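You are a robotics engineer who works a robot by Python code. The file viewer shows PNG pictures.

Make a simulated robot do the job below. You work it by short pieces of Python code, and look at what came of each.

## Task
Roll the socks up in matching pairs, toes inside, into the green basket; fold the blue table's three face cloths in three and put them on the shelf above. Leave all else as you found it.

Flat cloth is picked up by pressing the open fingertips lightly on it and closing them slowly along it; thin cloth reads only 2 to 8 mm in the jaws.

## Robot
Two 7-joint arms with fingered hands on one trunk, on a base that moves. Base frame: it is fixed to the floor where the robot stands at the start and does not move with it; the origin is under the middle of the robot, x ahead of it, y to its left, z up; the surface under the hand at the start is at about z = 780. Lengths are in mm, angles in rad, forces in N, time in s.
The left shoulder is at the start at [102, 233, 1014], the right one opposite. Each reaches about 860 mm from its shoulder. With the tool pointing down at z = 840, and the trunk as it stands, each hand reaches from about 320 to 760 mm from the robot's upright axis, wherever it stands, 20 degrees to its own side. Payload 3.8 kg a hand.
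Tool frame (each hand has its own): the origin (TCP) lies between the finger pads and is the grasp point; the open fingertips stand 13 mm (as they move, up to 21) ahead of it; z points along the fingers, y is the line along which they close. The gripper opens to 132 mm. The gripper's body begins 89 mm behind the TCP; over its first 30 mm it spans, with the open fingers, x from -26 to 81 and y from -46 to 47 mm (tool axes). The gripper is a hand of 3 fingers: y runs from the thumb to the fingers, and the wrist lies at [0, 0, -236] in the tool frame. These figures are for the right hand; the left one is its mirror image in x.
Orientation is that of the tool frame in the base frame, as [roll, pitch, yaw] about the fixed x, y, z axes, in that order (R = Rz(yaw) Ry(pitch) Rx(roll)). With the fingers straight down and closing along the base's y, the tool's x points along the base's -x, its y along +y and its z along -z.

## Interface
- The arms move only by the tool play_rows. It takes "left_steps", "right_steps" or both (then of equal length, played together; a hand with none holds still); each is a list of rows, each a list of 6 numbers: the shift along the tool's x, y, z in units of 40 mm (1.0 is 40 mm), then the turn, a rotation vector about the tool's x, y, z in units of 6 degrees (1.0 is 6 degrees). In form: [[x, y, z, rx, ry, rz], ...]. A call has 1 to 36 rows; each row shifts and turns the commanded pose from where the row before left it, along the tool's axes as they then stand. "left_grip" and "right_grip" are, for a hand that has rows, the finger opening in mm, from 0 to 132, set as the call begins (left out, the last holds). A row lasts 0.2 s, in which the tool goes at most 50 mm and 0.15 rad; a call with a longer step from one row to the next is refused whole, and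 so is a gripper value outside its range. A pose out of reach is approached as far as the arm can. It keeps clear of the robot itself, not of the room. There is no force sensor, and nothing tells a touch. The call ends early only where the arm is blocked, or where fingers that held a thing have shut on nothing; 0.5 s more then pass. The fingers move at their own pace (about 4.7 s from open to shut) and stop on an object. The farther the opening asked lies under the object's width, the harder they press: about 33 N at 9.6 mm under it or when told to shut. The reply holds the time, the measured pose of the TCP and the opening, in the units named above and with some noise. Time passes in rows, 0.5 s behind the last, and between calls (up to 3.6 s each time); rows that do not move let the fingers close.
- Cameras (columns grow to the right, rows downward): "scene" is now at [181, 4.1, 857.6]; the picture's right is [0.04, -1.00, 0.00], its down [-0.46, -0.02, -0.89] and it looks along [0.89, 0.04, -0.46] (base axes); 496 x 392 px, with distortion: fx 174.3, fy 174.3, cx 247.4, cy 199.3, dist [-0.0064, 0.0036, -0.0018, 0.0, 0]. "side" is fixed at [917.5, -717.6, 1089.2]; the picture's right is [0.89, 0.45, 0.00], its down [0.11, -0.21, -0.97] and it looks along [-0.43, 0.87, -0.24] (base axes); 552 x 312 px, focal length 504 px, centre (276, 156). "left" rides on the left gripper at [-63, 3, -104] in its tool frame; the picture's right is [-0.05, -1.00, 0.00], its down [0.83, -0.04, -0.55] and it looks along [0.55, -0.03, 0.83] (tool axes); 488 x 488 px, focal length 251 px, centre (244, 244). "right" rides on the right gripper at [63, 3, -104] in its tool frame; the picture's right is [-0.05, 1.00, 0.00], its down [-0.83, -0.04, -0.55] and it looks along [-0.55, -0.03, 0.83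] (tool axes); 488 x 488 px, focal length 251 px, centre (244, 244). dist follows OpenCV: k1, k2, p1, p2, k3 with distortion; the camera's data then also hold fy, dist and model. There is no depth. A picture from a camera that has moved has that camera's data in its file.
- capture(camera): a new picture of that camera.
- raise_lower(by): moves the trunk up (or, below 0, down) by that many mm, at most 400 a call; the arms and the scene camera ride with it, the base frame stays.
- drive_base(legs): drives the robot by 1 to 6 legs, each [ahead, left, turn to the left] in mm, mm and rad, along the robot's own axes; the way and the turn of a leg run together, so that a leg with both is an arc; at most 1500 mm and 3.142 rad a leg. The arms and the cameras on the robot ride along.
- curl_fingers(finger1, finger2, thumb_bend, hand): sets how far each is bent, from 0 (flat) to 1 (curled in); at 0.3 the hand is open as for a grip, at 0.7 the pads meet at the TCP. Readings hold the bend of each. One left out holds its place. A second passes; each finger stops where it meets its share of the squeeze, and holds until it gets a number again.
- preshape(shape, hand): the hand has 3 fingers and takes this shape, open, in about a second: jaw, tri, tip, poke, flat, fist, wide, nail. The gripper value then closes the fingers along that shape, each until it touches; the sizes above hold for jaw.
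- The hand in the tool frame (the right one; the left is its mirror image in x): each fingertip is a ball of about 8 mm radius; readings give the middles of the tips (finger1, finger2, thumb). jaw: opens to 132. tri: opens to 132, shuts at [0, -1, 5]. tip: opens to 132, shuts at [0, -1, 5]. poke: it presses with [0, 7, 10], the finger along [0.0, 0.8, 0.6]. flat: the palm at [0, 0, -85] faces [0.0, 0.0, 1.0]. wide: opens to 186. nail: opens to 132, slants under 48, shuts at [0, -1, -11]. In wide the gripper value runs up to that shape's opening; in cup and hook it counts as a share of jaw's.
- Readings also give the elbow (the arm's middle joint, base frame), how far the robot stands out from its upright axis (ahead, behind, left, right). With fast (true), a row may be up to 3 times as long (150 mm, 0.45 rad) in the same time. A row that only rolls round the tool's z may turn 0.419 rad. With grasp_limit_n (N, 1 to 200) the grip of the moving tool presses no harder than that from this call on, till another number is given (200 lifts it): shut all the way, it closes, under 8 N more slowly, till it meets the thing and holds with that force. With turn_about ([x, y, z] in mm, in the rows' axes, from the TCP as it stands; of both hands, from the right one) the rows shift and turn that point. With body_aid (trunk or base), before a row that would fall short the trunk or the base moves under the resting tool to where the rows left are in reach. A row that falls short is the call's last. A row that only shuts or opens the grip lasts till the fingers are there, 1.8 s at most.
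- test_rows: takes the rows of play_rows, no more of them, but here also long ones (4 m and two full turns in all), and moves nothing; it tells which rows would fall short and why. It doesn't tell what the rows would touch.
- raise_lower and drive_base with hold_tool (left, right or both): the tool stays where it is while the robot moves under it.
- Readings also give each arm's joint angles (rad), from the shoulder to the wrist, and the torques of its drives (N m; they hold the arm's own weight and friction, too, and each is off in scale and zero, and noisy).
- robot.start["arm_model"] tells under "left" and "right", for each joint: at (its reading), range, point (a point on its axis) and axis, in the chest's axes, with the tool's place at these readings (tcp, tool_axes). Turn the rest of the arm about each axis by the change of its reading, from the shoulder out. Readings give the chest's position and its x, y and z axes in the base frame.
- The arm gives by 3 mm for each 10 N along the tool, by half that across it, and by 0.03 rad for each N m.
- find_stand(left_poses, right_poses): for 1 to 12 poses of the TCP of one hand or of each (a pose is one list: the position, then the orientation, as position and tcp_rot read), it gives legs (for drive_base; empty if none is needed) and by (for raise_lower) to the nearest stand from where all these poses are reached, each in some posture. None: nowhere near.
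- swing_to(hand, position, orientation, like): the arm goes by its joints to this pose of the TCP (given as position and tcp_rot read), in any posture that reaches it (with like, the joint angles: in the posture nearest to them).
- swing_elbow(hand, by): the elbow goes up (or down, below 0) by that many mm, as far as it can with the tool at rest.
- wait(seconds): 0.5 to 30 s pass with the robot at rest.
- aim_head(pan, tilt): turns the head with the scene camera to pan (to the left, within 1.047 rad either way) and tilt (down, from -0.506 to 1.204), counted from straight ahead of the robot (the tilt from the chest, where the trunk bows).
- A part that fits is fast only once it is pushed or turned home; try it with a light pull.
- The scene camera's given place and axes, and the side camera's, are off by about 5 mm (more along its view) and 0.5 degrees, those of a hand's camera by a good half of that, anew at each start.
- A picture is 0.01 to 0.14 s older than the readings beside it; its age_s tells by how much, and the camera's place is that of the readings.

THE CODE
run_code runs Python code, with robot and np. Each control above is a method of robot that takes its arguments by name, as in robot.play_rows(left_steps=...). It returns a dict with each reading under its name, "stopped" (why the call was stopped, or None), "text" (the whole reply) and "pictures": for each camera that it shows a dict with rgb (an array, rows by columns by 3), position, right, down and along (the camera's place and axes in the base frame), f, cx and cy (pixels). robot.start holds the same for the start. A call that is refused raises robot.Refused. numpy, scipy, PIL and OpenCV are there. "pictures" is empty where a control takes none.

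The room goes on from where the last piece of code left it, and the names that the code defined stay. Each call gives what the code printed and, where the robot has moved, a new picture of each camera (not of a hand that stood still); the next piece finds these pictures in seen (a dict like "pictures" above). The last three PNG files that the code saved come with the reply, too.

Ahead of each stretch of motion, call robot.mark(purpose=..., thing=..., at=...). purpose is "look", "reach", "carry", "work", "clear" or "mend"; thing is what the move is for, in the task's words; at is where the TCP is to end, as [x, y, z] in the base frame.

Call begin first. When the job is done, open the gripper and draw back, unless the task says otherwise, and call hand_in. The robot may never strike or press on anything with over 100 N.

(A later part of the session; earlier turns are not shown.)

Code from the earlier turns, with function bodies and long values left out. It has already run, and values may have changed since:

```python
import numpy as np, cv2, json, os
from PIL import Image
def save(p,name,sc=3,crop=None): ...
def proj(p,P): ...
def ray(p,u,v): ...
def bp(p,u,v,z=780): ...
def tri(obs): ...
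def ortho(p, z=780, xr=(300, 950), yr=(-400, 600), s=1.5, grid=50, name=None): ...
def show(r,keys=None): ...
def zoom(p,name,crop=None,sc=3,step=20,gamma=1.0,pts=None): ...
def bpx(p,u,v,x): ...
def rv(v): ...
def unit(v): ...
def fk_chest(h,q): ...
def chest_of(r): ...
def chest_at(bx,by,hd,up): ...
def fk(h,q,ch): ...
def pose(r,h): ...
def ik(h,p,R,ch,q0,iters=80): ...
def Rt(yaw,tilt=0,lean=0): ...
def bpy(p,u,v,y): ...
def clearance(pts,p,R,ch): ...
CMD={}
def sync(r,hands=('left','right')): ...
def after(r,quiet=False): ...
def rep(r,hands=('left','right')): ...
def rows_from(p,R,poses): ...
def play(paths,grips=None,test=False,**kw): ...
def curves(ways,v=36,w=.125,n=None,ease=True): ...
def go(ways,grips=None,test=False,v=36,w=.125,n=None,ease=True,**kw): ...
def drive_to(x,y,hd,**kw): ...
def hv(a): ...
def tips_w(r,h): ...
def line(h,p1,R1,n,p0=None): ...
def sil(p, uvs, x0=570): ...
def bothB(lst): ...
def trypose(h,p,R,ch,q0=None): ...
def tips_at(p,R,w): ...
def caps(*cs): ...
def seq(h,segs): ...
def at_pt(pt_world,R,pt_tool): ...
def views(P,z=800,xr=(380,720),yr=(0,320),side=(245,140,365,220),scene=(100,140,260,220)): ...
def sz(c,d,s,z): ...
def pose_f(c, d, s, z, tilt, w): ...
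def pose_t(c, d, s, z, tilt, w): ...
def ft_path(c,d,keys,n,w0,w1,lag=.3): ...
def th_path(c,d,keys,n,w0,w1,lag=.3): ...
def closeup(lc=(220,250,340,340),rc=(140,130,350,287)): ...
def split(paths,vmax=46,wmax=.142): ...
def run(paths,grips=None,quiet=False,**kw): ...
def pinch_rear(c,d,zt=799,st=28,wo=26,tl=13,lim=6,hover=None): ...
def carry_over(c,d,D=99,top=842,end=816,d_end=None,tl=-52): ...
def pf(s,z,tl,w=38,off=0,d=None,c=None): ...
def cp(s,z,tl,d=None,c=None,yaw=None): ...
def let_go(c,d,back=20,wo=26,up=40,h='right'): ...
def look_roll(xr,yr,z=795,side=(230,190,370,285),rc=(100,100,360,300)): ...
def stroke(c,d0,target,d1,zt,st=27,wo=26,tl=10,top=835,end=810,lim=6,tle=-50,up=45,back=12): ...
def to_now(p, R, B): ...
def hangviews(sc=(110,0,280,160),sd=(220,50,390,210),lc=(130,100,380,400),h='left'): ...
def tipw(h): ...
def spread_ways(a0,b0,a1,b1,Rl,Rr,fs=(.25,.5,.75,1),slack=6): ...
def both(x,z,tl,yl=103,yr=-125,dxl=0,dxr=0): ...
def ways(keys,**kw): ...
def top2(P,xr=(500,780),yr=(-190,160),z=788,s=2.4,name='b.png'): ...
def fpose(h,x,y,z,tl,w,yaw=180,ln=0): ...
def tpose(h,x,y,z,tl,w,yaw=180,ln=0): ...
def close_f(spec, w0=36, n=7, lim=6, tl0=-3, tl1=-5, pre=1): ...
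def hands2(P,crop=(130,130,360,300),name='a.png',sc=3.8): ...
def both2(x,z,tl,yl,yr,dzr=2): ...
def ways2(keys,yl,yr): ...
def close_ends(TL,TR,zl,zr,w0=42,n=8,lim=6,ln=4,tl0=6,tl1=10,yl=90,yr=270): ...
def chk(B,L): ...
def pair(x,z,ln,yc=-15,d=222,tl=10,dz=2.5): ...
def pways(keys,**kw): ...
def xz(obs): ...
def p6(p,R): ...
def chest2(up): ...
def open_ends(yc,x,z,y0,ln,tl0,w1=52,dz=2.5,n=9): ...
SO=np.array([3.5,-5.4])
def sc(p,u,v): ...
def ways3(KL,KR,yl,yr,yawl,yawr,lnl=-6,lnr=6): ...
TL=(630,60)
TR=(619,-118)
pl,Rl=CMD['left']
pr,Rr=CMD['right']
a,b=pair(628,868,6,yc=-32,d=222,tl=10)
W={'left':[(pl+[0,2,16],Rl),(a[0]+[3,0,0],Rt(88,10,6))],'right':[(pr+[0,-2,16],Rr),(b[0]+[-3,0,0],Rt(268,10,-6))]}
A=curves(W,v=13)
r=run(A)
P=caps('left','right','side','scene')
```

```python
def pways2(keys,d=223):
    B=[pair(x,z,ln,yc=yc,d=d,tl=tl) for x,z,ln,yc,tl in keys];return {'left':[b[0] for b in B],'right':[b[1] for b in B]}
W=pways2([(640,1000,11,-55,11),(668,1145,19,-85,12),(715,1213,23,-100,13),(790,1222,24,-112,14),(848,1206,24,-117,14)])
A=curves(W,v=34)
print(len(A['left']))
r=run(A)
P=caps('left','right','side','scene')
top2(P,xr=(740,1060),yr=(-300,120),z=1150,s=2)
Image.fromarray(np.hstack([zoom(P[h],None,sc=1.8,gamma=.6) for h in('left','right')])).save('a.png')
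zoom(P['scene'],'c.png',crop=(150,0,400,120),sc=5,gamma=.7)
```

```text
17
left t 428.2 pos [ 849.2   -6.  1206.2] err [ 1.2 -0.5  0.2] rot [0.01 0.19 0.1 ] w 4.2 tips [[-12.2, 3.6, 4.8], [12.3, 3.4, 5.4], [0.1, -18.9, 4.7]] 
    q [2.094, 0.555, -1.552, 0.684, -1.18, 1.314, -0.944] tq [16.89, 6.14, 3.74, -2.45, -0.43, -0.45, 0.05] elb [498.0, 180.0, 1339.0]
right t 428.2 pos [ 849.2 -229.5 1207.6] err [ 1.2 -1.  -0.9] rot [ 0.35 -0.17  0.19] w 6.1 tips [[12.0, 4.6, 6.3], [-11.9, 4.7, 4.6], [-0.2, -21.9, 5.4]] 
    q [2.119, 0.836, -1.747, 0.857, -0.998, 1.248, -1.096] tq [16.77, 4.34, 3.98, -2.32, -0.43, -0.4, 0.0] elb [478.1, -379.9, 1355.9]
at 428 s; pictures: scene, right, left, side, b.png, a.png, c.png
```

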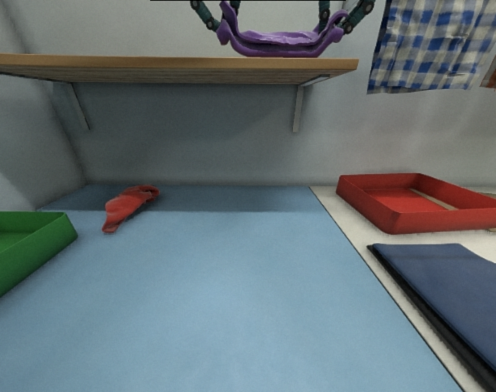

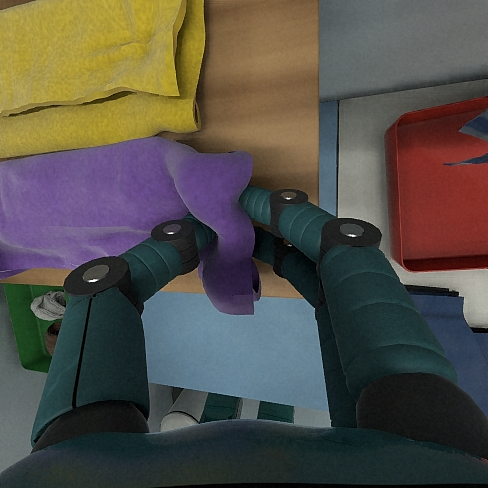

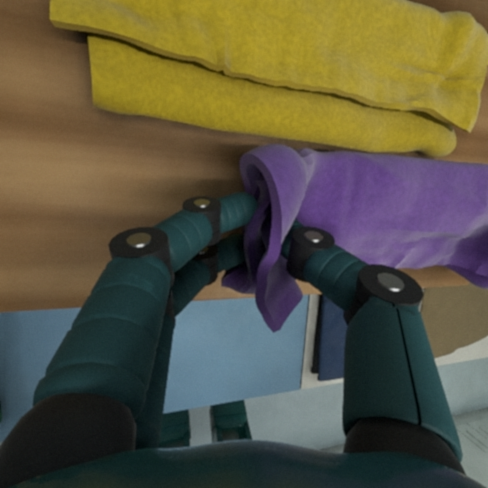

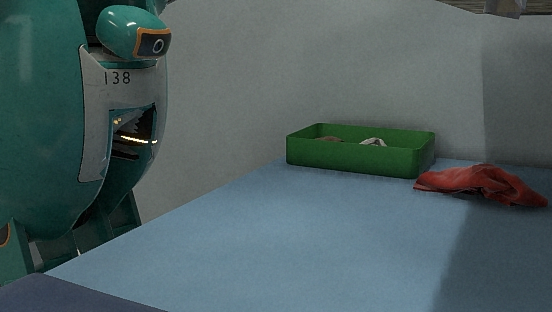

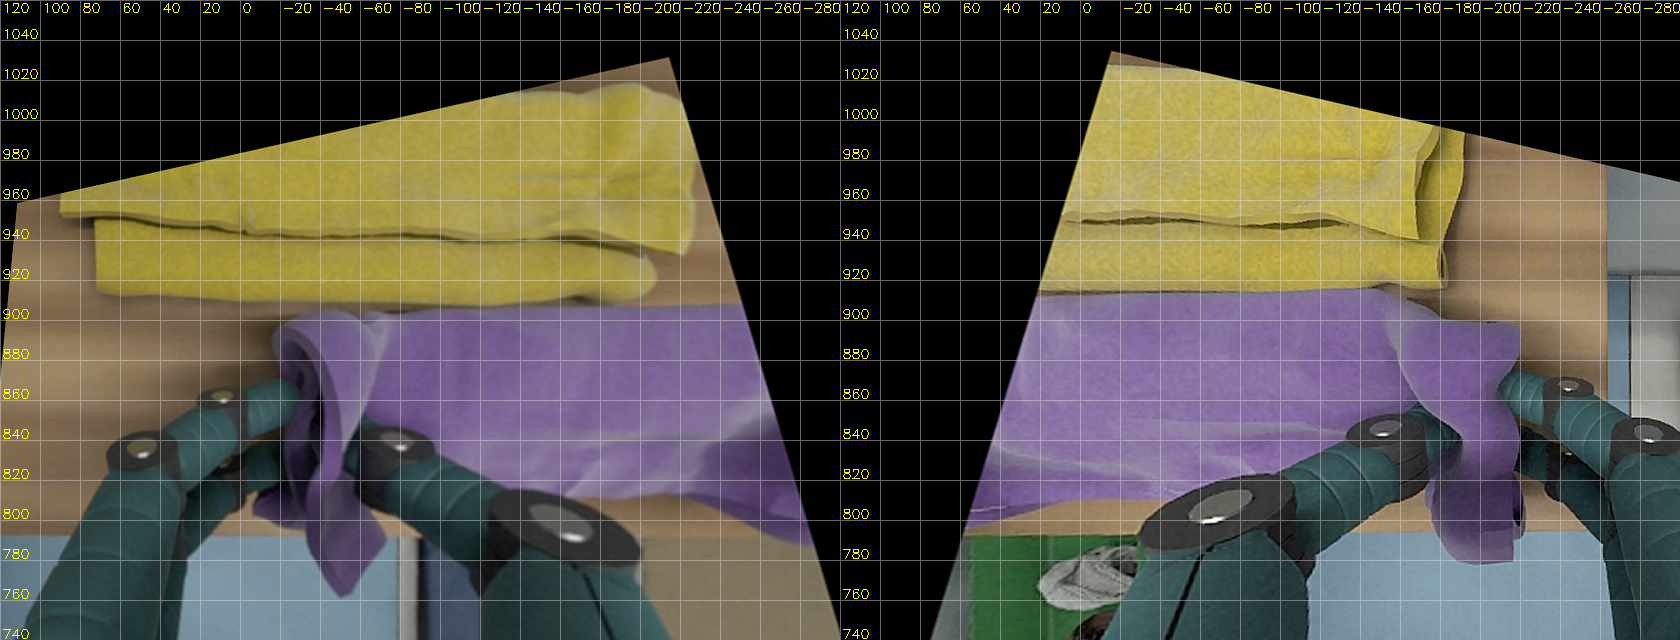

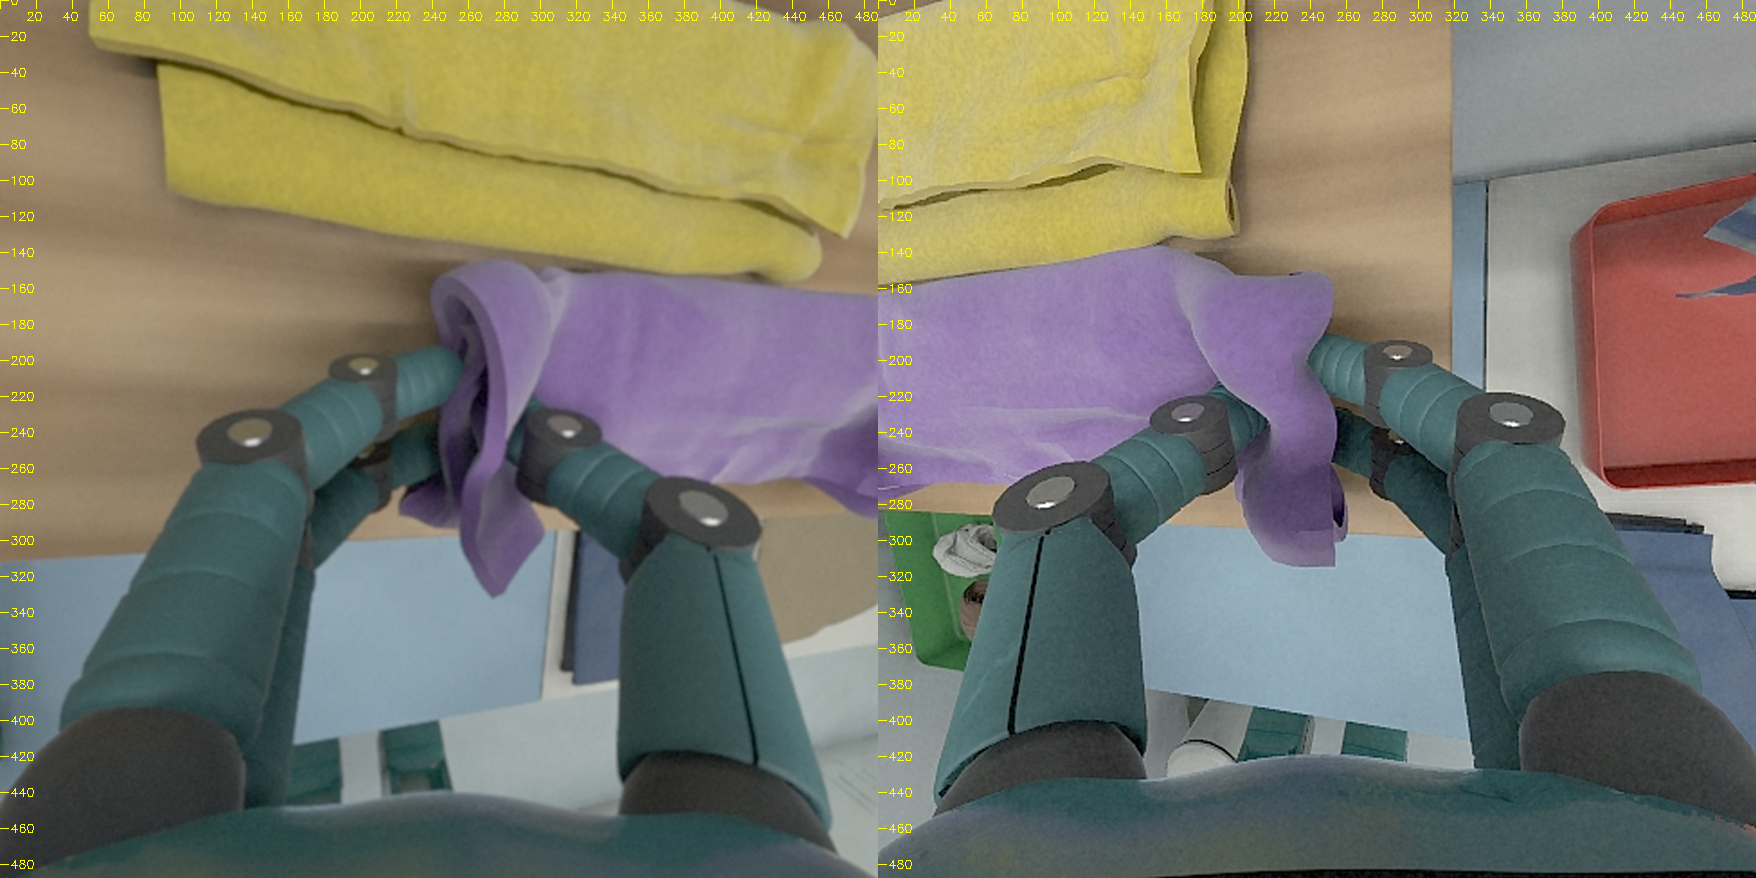

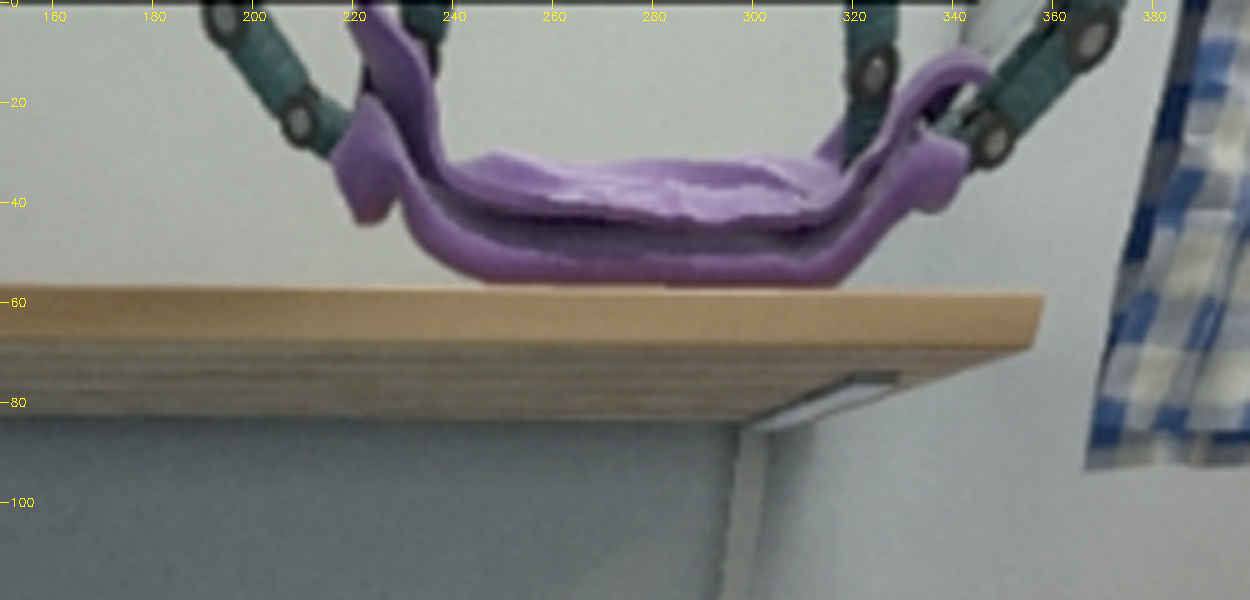

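```python
W=pways2([(847,1180,24,-117,14),(846,1166,24,-117,14)],d=225)
A=curves(W,v=11)
r=run(A)
print(tips_w(r,'left'),tips_w(r,'right'))
P=caps('left','right','scene')
top2(P,xr=(740,1060),yr=(-300,120),z=1155,s=2)
zoom(P['scene'],'c.png',crop=(150,0,400,120),sc=5,gamma=.7)
```

```text
left t 429.7 pos [ 846.9   -5.1 1167. ] err [ 0.9 -0.6  1. ] rot [0.05 0.01 0.09] w 4.2 tips [[-12.2, 3.6, 4.8], [12.5, 3.1, 3.5], [0.1, -18.9, 4.7]] 
    q [2.042, 0.616, -1.569, 0.852, -1.215, 1.218, -0.862] tq [14.82, 4.89, 3.6, -2.79, -0.35, 0.19, -0.04] elb [501.0, 204.0, 1326.8]
right t 429.7 pos [ 846.8 -231.1 1171.2] err [ 0.8 -1.6  2.7] rot [0.46 0.18 0.37] w 6.3 tips [[11.6, 2.4, 5.4], [-11.9, 4.7, 4.6], [-0.2, -21.9, 5.4]] 
    q [2.075, 0.885, -1.758, 0.99, -1.033, 1.148, -1.04] tq [12.27, 2.72, 3.34, -1.19, -0.05, 0.6, -0.1] elb [476.2, -398.0, 1346.0]
[[ 860.     -1.49 1166.69]
 [ 836.91   -4.08 1158.21]
 [ 848.69  -24.49 1167.37]] [[ 859.59 -233.41 1170.42]
 [ 837.82 -233.34 1161.24]
 [ 848.89 -208.65 1171.86]]
at 430 s; pictures: scene, right, left, side, b.png, c.png
```

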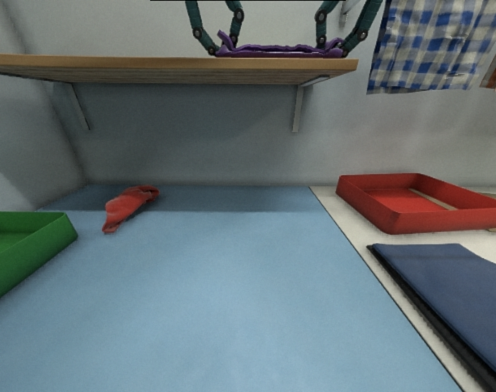

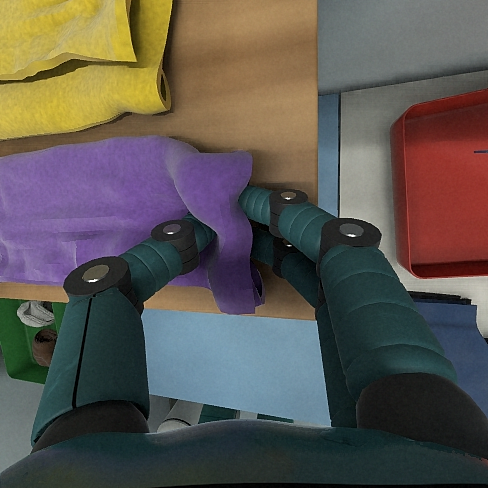

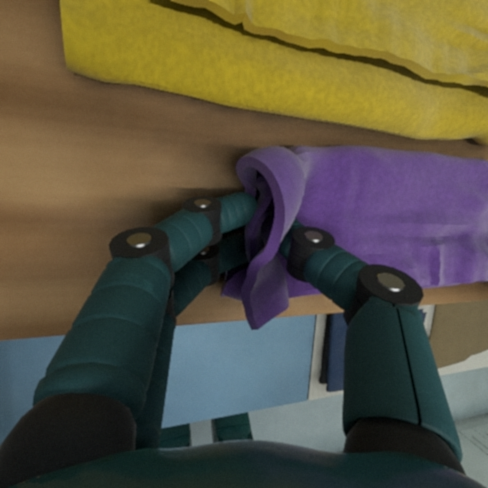

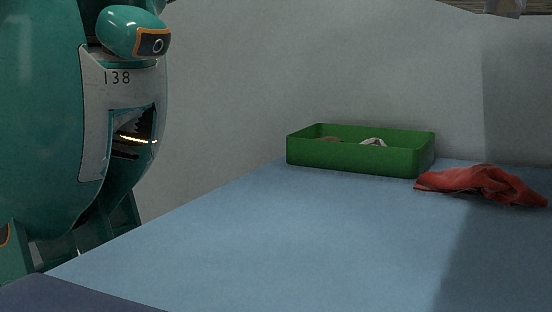

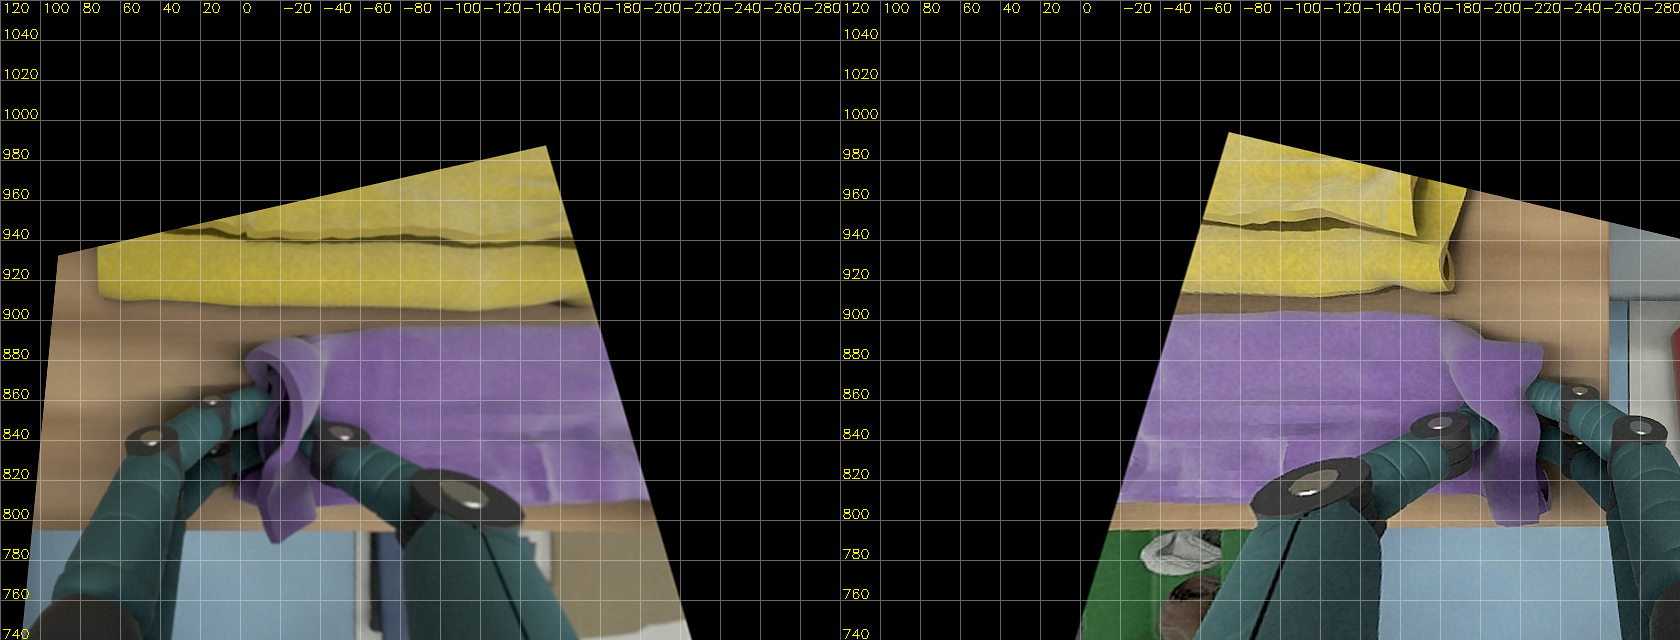

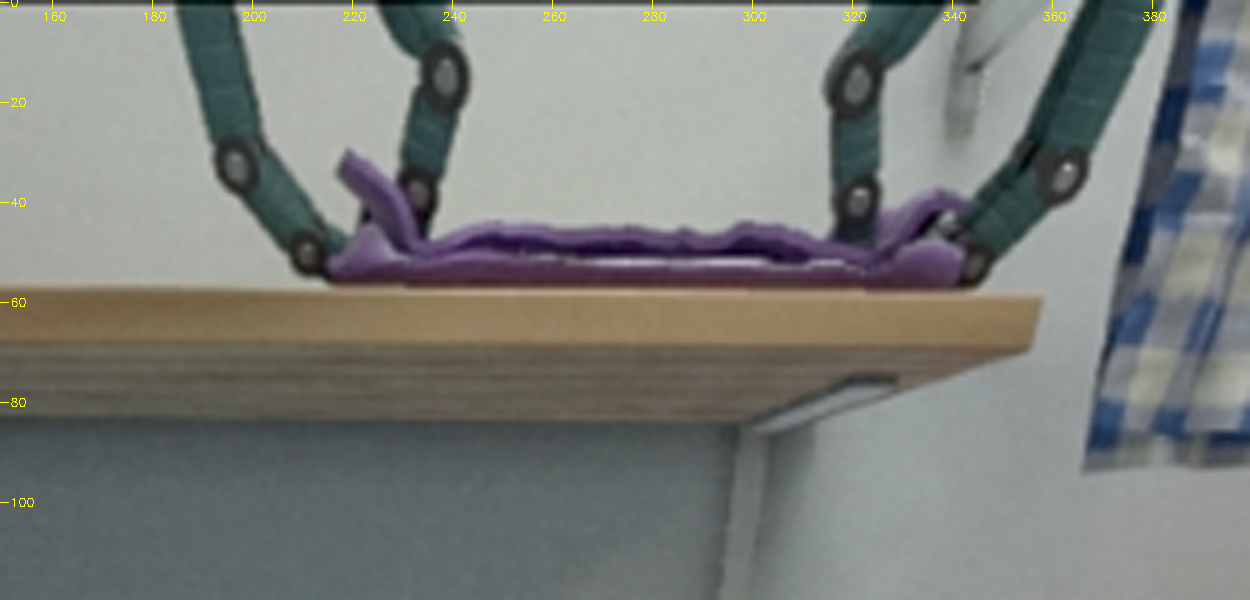

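```python
robot.mark(purpose='clear',thing='purple face cloth',at=[845,25,1200])
A=open_ends(-117,849,1163.5,116,25,14,dz=4)
for h in A:
    p,R=A[h][-1]
    A[h]+=[(p+[-1*k,0,dz],R) for k,dz in((0,5),(1,14),(3,25),(5,32))]
r=run(A,{'left':52,'right':52})
P=caps('left','right','scene')
top2(P,xr=(740,1060),yr=(-300,120),z=1155,s=2)
Image.fromarray(np.hstack([zoom(P[h],None,sc=1.8,gamma=.6) for h in('left','right')])).save('a.png')
zoom(P['scene'],'c.png',crop=(150,0,400,120),sc=5,gamma=.7)
```

```text
left t 432.8 pos [ 843.3   12.9 1206.6] err [ 1.54 -0.52 -0.06] rot [-0.12  0.02  0.15] w 52.0 tips [[-12.5, 33.2, 4.9], [12.0, 33.7, 5.1], [0.0, -34.8, 4.2]] 
    q [2.138, 0.545, -1.616, 0.723, -1.267, 1.375, -0.937] tq [17.24, 5.23, 4.07, -2.56, -0.3, -0.42, 0.03] elb [492.9, 174.2, 1349.0]
right t 432.8 pos [ 843.  -249.1 1209.5] err [ 1.24 -1.68 -1.16] rot [ 0.29 -0.11  0.19] w 52.0 tips [[11.8, 34.5, 5.7], [-12.1, 34.2, 4.4], [0.0, -36.8, 4.2]] 
    q [2.169, 0.834, -1.803, 0.916, -1.117, 1.285, -1.07] tq [16.55, 2.73, 4.65, -2.06, -0.25, -0.34, -0.01] elb [472.2, -375.9, 1368.2]
at 433 s; pictures: scene, right, left, side, b.png, a.png, c.png
```

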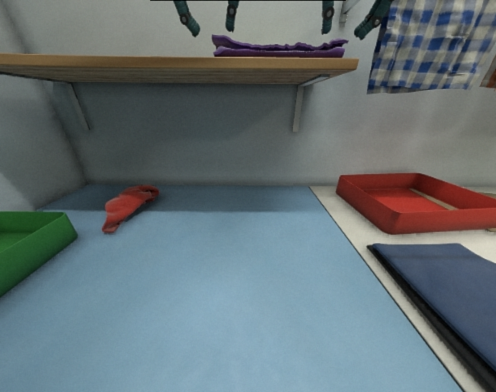

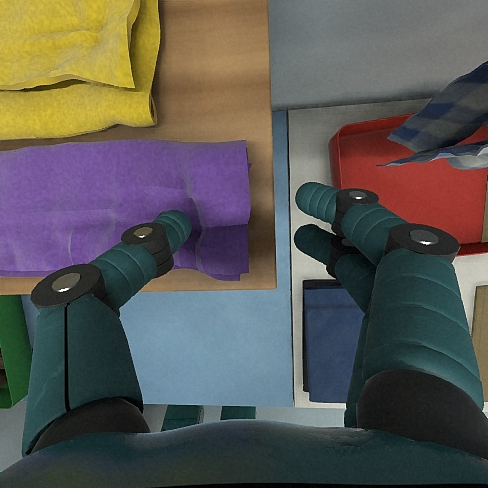

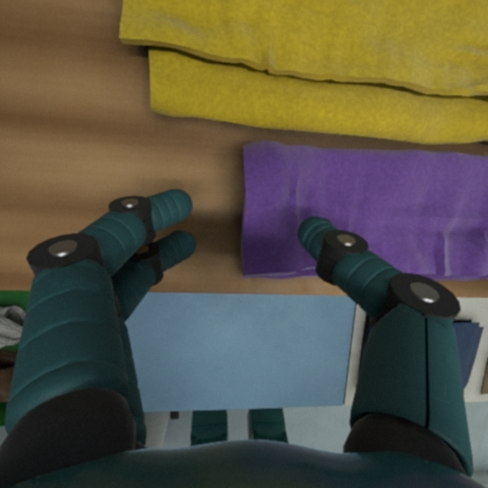

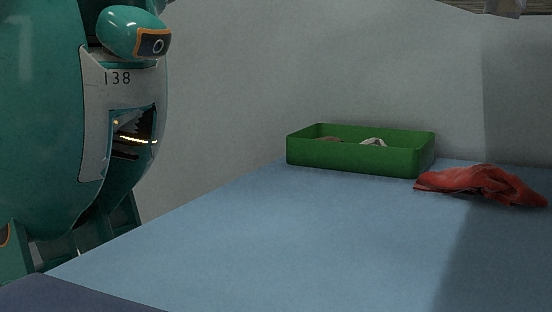

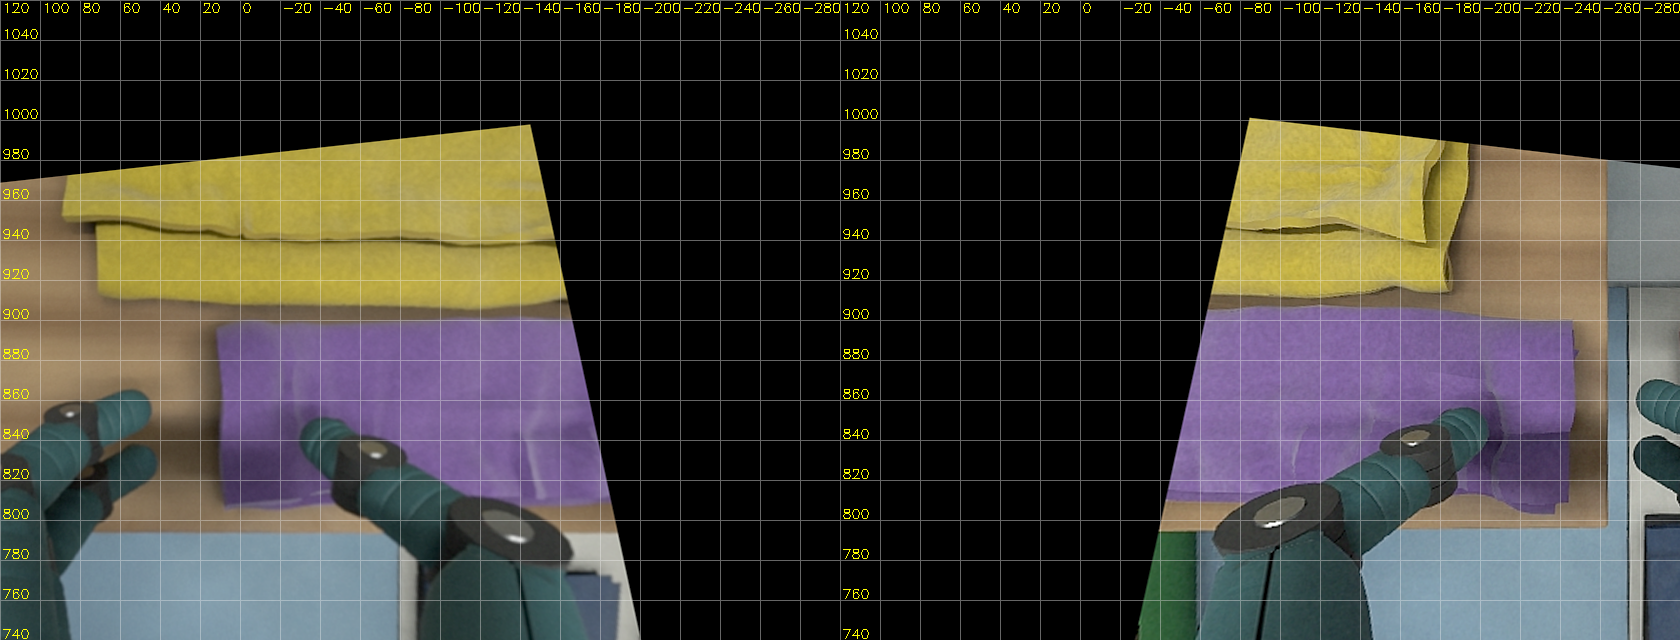

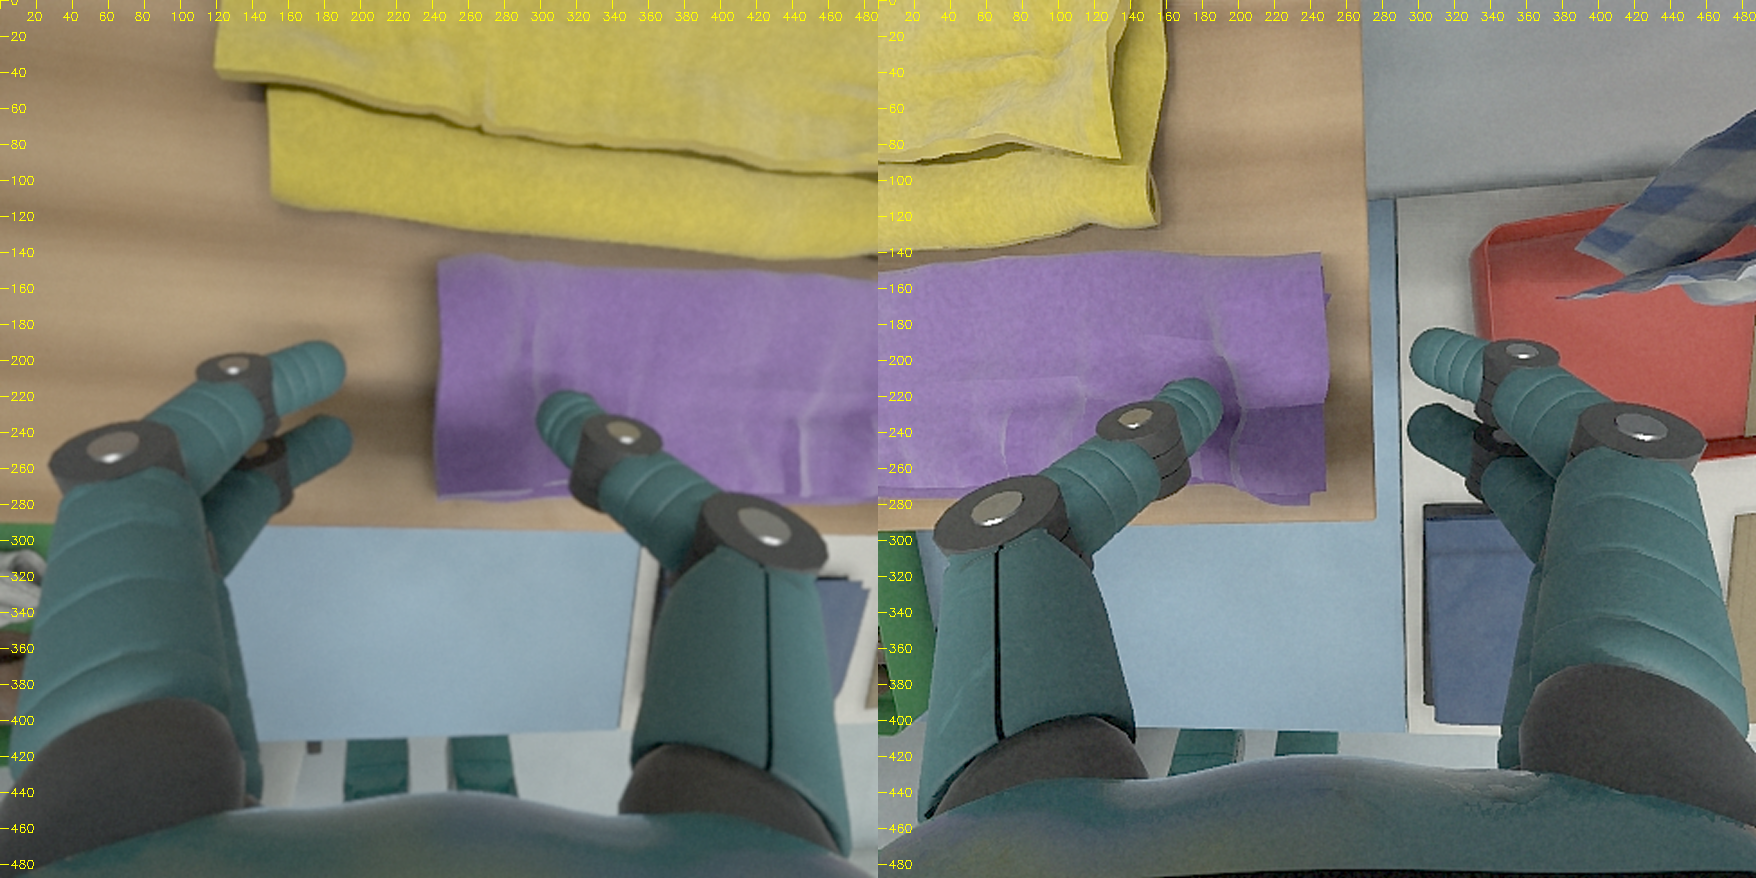

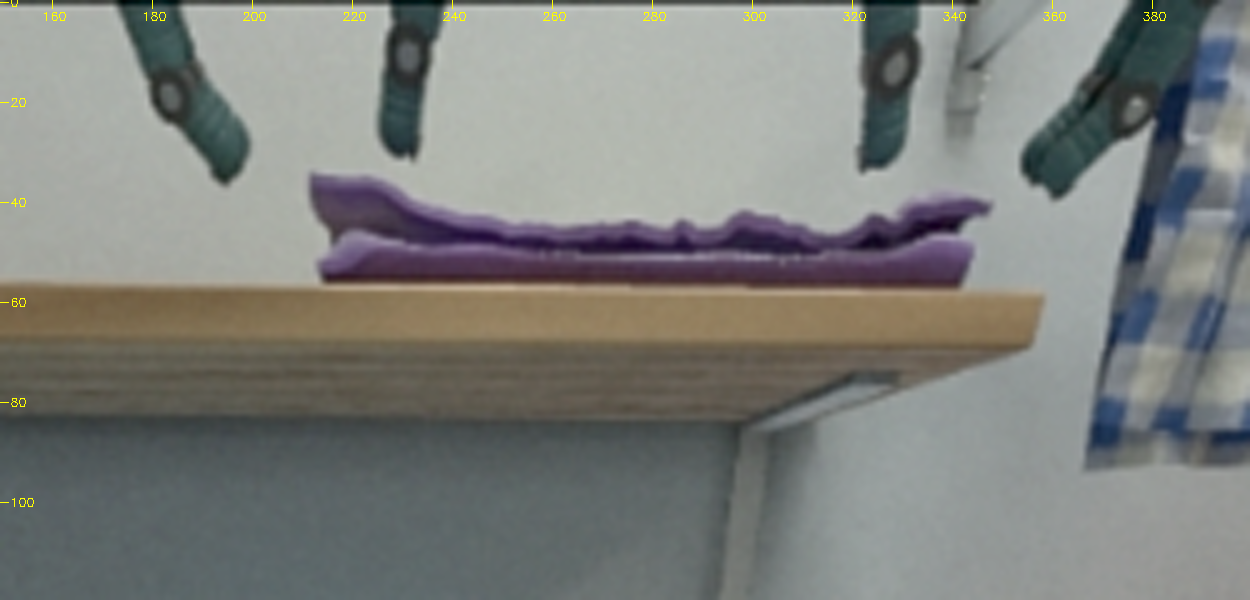

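```python
L,R_,S=P['left'],P['right'],P['scene']
Image.fromarray(np.hstack([zoom(L,None,crop=(220,120,400,300),sc=4.5,gamma=.5),zoom(S,None,crop=(195,10,275,90),sc=10.125,gamma=.6,step=10)[:810]])).save('a.png')
for nm,(u,v),(us,vs) in [('flap corner',(243,274),(212,34.5)),('near fold corner',(244,277),(213.5,53)),('shelf?',(244,277),(214,56))]:
    print(nm,tri([(L,u,v),sc(S,us,vs)]),tri([(L,u,v),(S,us,vs)]))
print('right flap',tri([(R_,248,273),sc(S,347,41)]),tri([(R_,239,280),sc(S,344,48)]))
print(bpx(S,280+SO[0],57+SO[1],794),bpx(S,280+SO[0],50+SO[1],810),bpx(S,280+SO[0],45+SO[1],815))
```

```text
flap corner (array([ 817.62,    7.19, 1188.34]), [3.4745351354574434, 3.4745351354574954]) (array([ 814.96,   10.2 , 1180.25]), [0.33239117270592833, 0.33239117270591106])
near fold corner (array([ 807.41,    4.42, 1159.66]), [2.6719356638021607, 2.6719356638021474]) (array([ 804.54,    7.43, 1151.29]), [1.2051633924916374, 1.205163392491628])
shelf? (array([ 806.06,    3.8 , 1154.99]), [2.8176154763453622, 2.817615476345379]) (array([ 803.18,    6.82, 1146.57]), [1.07165400439991, 1.0716540044000236])
right flap (array([ 814.2 , -247.14, 1177.93]), [1.191207267342727, 1.1912072673427943]) (array([ 805.93, -240.13, 1166.1 ]), [1.7380118871488677, 1.7380118871488623])
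[ 794.   -122.39 1151.09] [ 810.  -123.9 1164.6] [ 815.   -123.95 1172.95]
at 433 s; pictures: a.png
```

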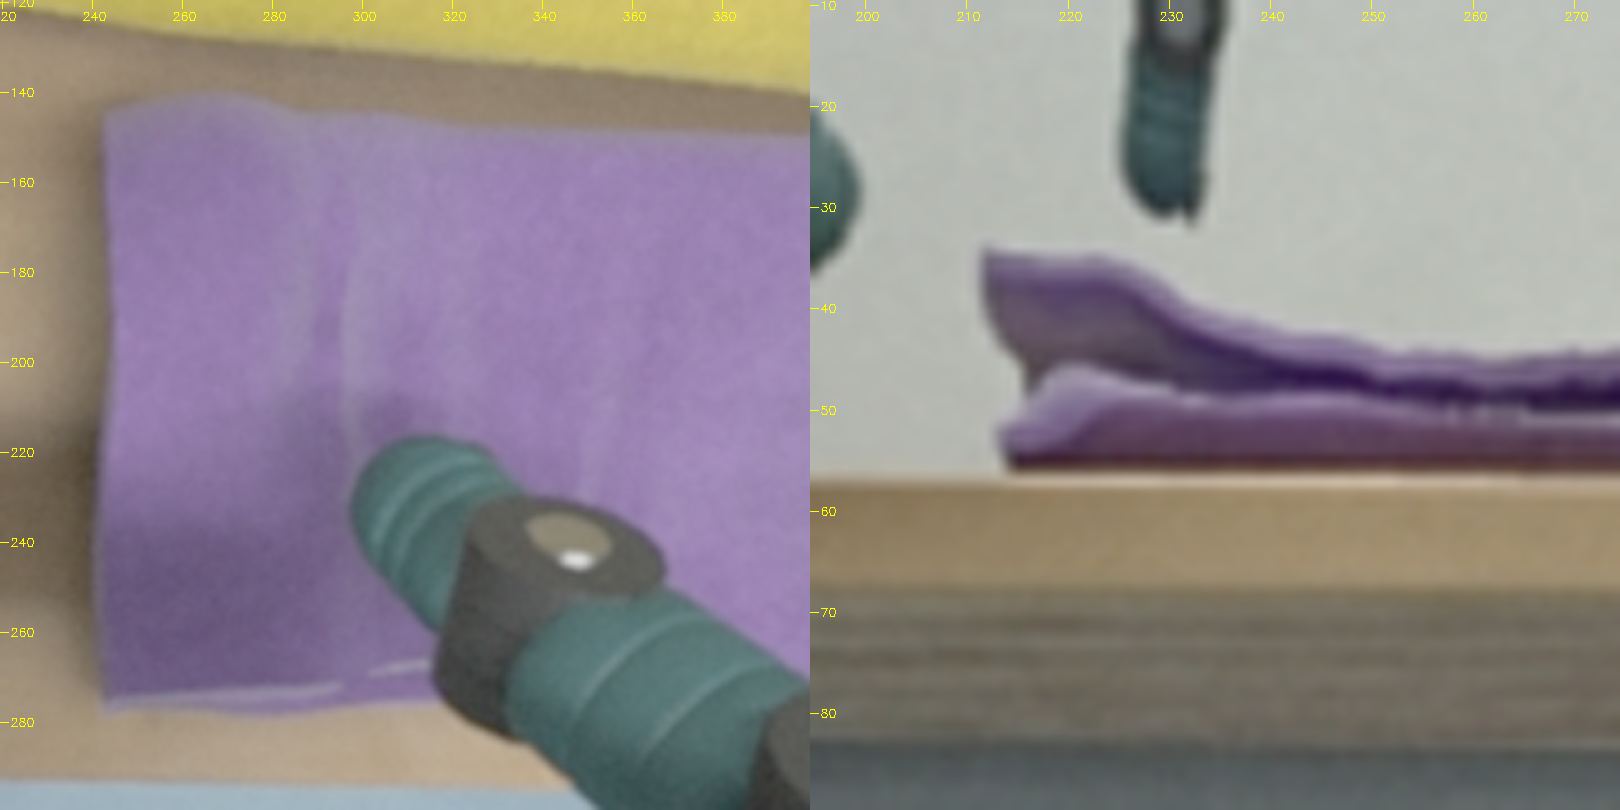

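```python
robot.mark(purpose='work',thing='purple face cloth',at=[825,28,1172])
WL=[tpose('left',830,-8,1198,0,52,90,25),tpose('left',826,-6,1178,-3,52,90,25),tpose('left',826,-6,1164,-3,52,90,25)]
A=curves({'left':WL},v=11)
A['left']+=[A['left'][-1]]+[tpose('left',826-dx,-6,1164+dz,-3,52,90,25) for dx,dz in((0,5),(1,16),(5,30),(12,42))]
n=len(A['left']);print(n)
pr,Rr=CMD['right']
B=curves({'right':[(pr+[-60,5,8],Rt(262,4,-24)),(np.array([700,-235,1205.]),Rt(245,6,-14))]},n=n)
A['right']=B['right']
r=run(A)
P=caps('left','scene')
L,S=P['left'],P['scene']
Image.fromarray(np.hstack([zoom(L,None,crop=(200,70,440,310),sc=3.375,gamma=.5),zoom(S,None,crop=(195,10,275,90),sc=10.125,gamma=.6,step=10)[:810]])).save('a.png')
```

```text
12
left t 435.7 pos [ 813.8   28.1 1212.8] err [ 1.57 -0.65  1.17] rot [0.13 0.04 0.01] w 52.0 tips [[-12.5, 33.2, 4.9], [12.0, 33.7, 5.1], [0.0, -34.8, 4.2]] 
    q [2.204, 0.625, -1.691, 0.937, -1.292, 1.403, -0.846] tq [15.92, 4.27, 4.63, -3.51, -0.36, -0.38, -0.05] elb [479.9, 195.0, 1372.8]
right t 435.7 pos [ 700.7 -236.6 1204.4] err [ 0.7 -1.6 -0.6] rot [ 0.19 -0.22  0.11] w 52.0 tips [[11.8, 34.5, 5.7], [-12.1, 34.2, 4.4], [0.0, -36.8, 4.2]] 
    q [2.414, 1.042, -1.95, 1.501, -1.037, 1.354, -0.34] tq [13.5, 0.37, 5.04, -3.21, -0.16, -0.21, -0.08] elb [407.0, -423.9, 1421.9]
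at 436 s; pictures: scene, right, left, side, a.png
```

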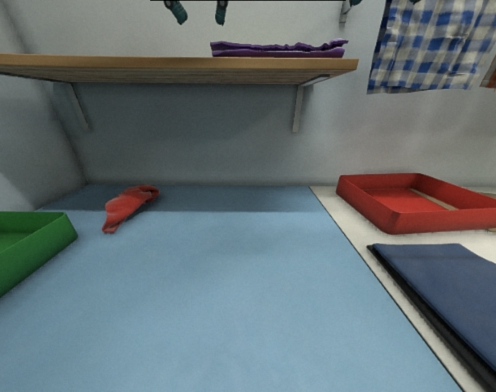

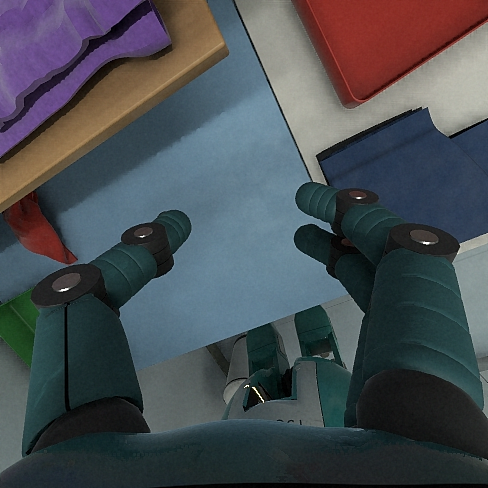

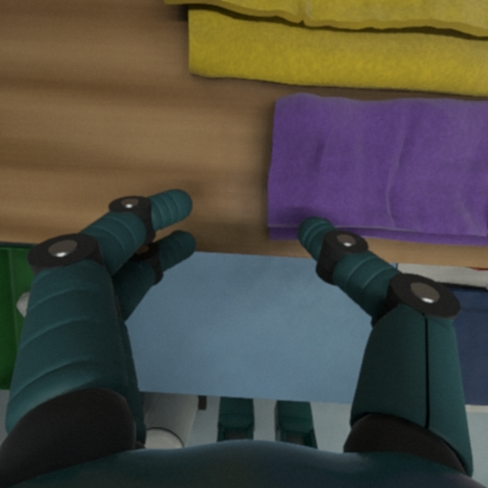

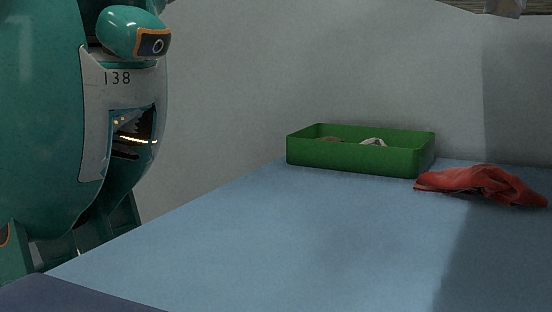

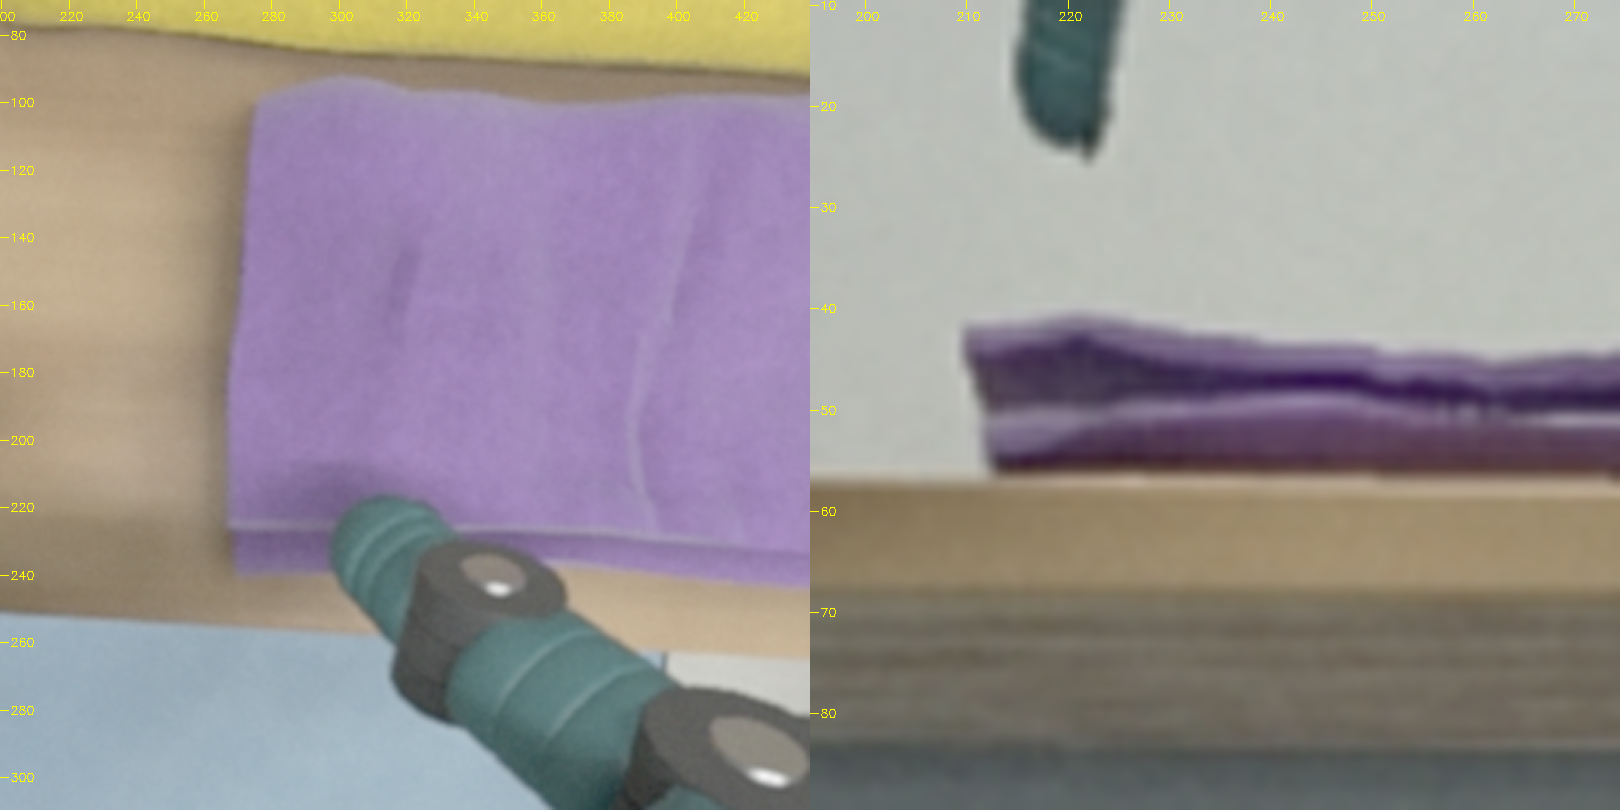

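```python
robot.mark(purpose='reach',thing='red face cloth',at=[728,275,870])
W={'left':[(np.array([715,95,1200.]),Rt(108,2,20)),(np.array([685,205,1060.]),Rt(138,7,10)),(np.array([712,262,935.]),Rt(160,10,4)),(np.array([728,272,872.]),Rt(168,8,2))],
   'right':[(np.array([665,-230,1170.]),Rt(228,6,-2)),(np.array([645,-215,1090.]),Rt(205,6,20)),(np.array([638,-195,1020.]),Rt(188,5,40)),(np.array([636,-185,990.]),Rt(182,4,48))]}
A=curves(W,v=42,w=.135)
print(len(A['left']))
r=run(A,{'left':38,'right':40})
P=caps('left','right','scene','side')
zoom(P['left'],'a.png',sc=2.6,gamma=.55)
Image.fromarray((255*(ortho(P['left'],z=785,xr=(660,1000),yr=(200,420),s=3.4,grid=20)/255.)**.6).astype(np.uint8)).save('b.png')
zoom(P['side'],'c.png',crop=(392,130,552,230),sc=8,gamma=.6,step=10)
```

```text
14
left t 439.0 pos [728.6 272.7 872.7] err [0.6 0.7 0.7] rot [ 0.11  0.2  -0.05] w 38.8 tips [[-12.5, 26.8, 4.8], [12.5, 27.0, 4.6], [-0.3, -27.8, 4.2]] 
    q [1.719, 1.098, -1.984, 1.424, -1.306, 0.895, 0.361] tq [15.29, 3.77, 5.26, -1.92, -0.23, -0.25, 0.05] elb [455.1, 375.0, 1253.9]
right t 439.0 pos [ 636.5 -185.4  989.5] err [ 0.5 -0.4 -0.5] rot [ 0.03 -0.15  0.22] w 40.6 tips [[12.7, 28.5, 5.2], [-11.6, 28.3, 5.0], [0.4, -29.0, 3.9]] 
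    q [1.758, 1.286, -1.88, 1.789, -0.389, 0.684, 0.042] tq [13.32, 2.83, 6.74, -0.12, 0.45, -0.14, -0.05] elb [418.0, -525.9, 1276.0]
at 439 s; pictures: scene, right, left, side, a.png, b.png, c.png
```

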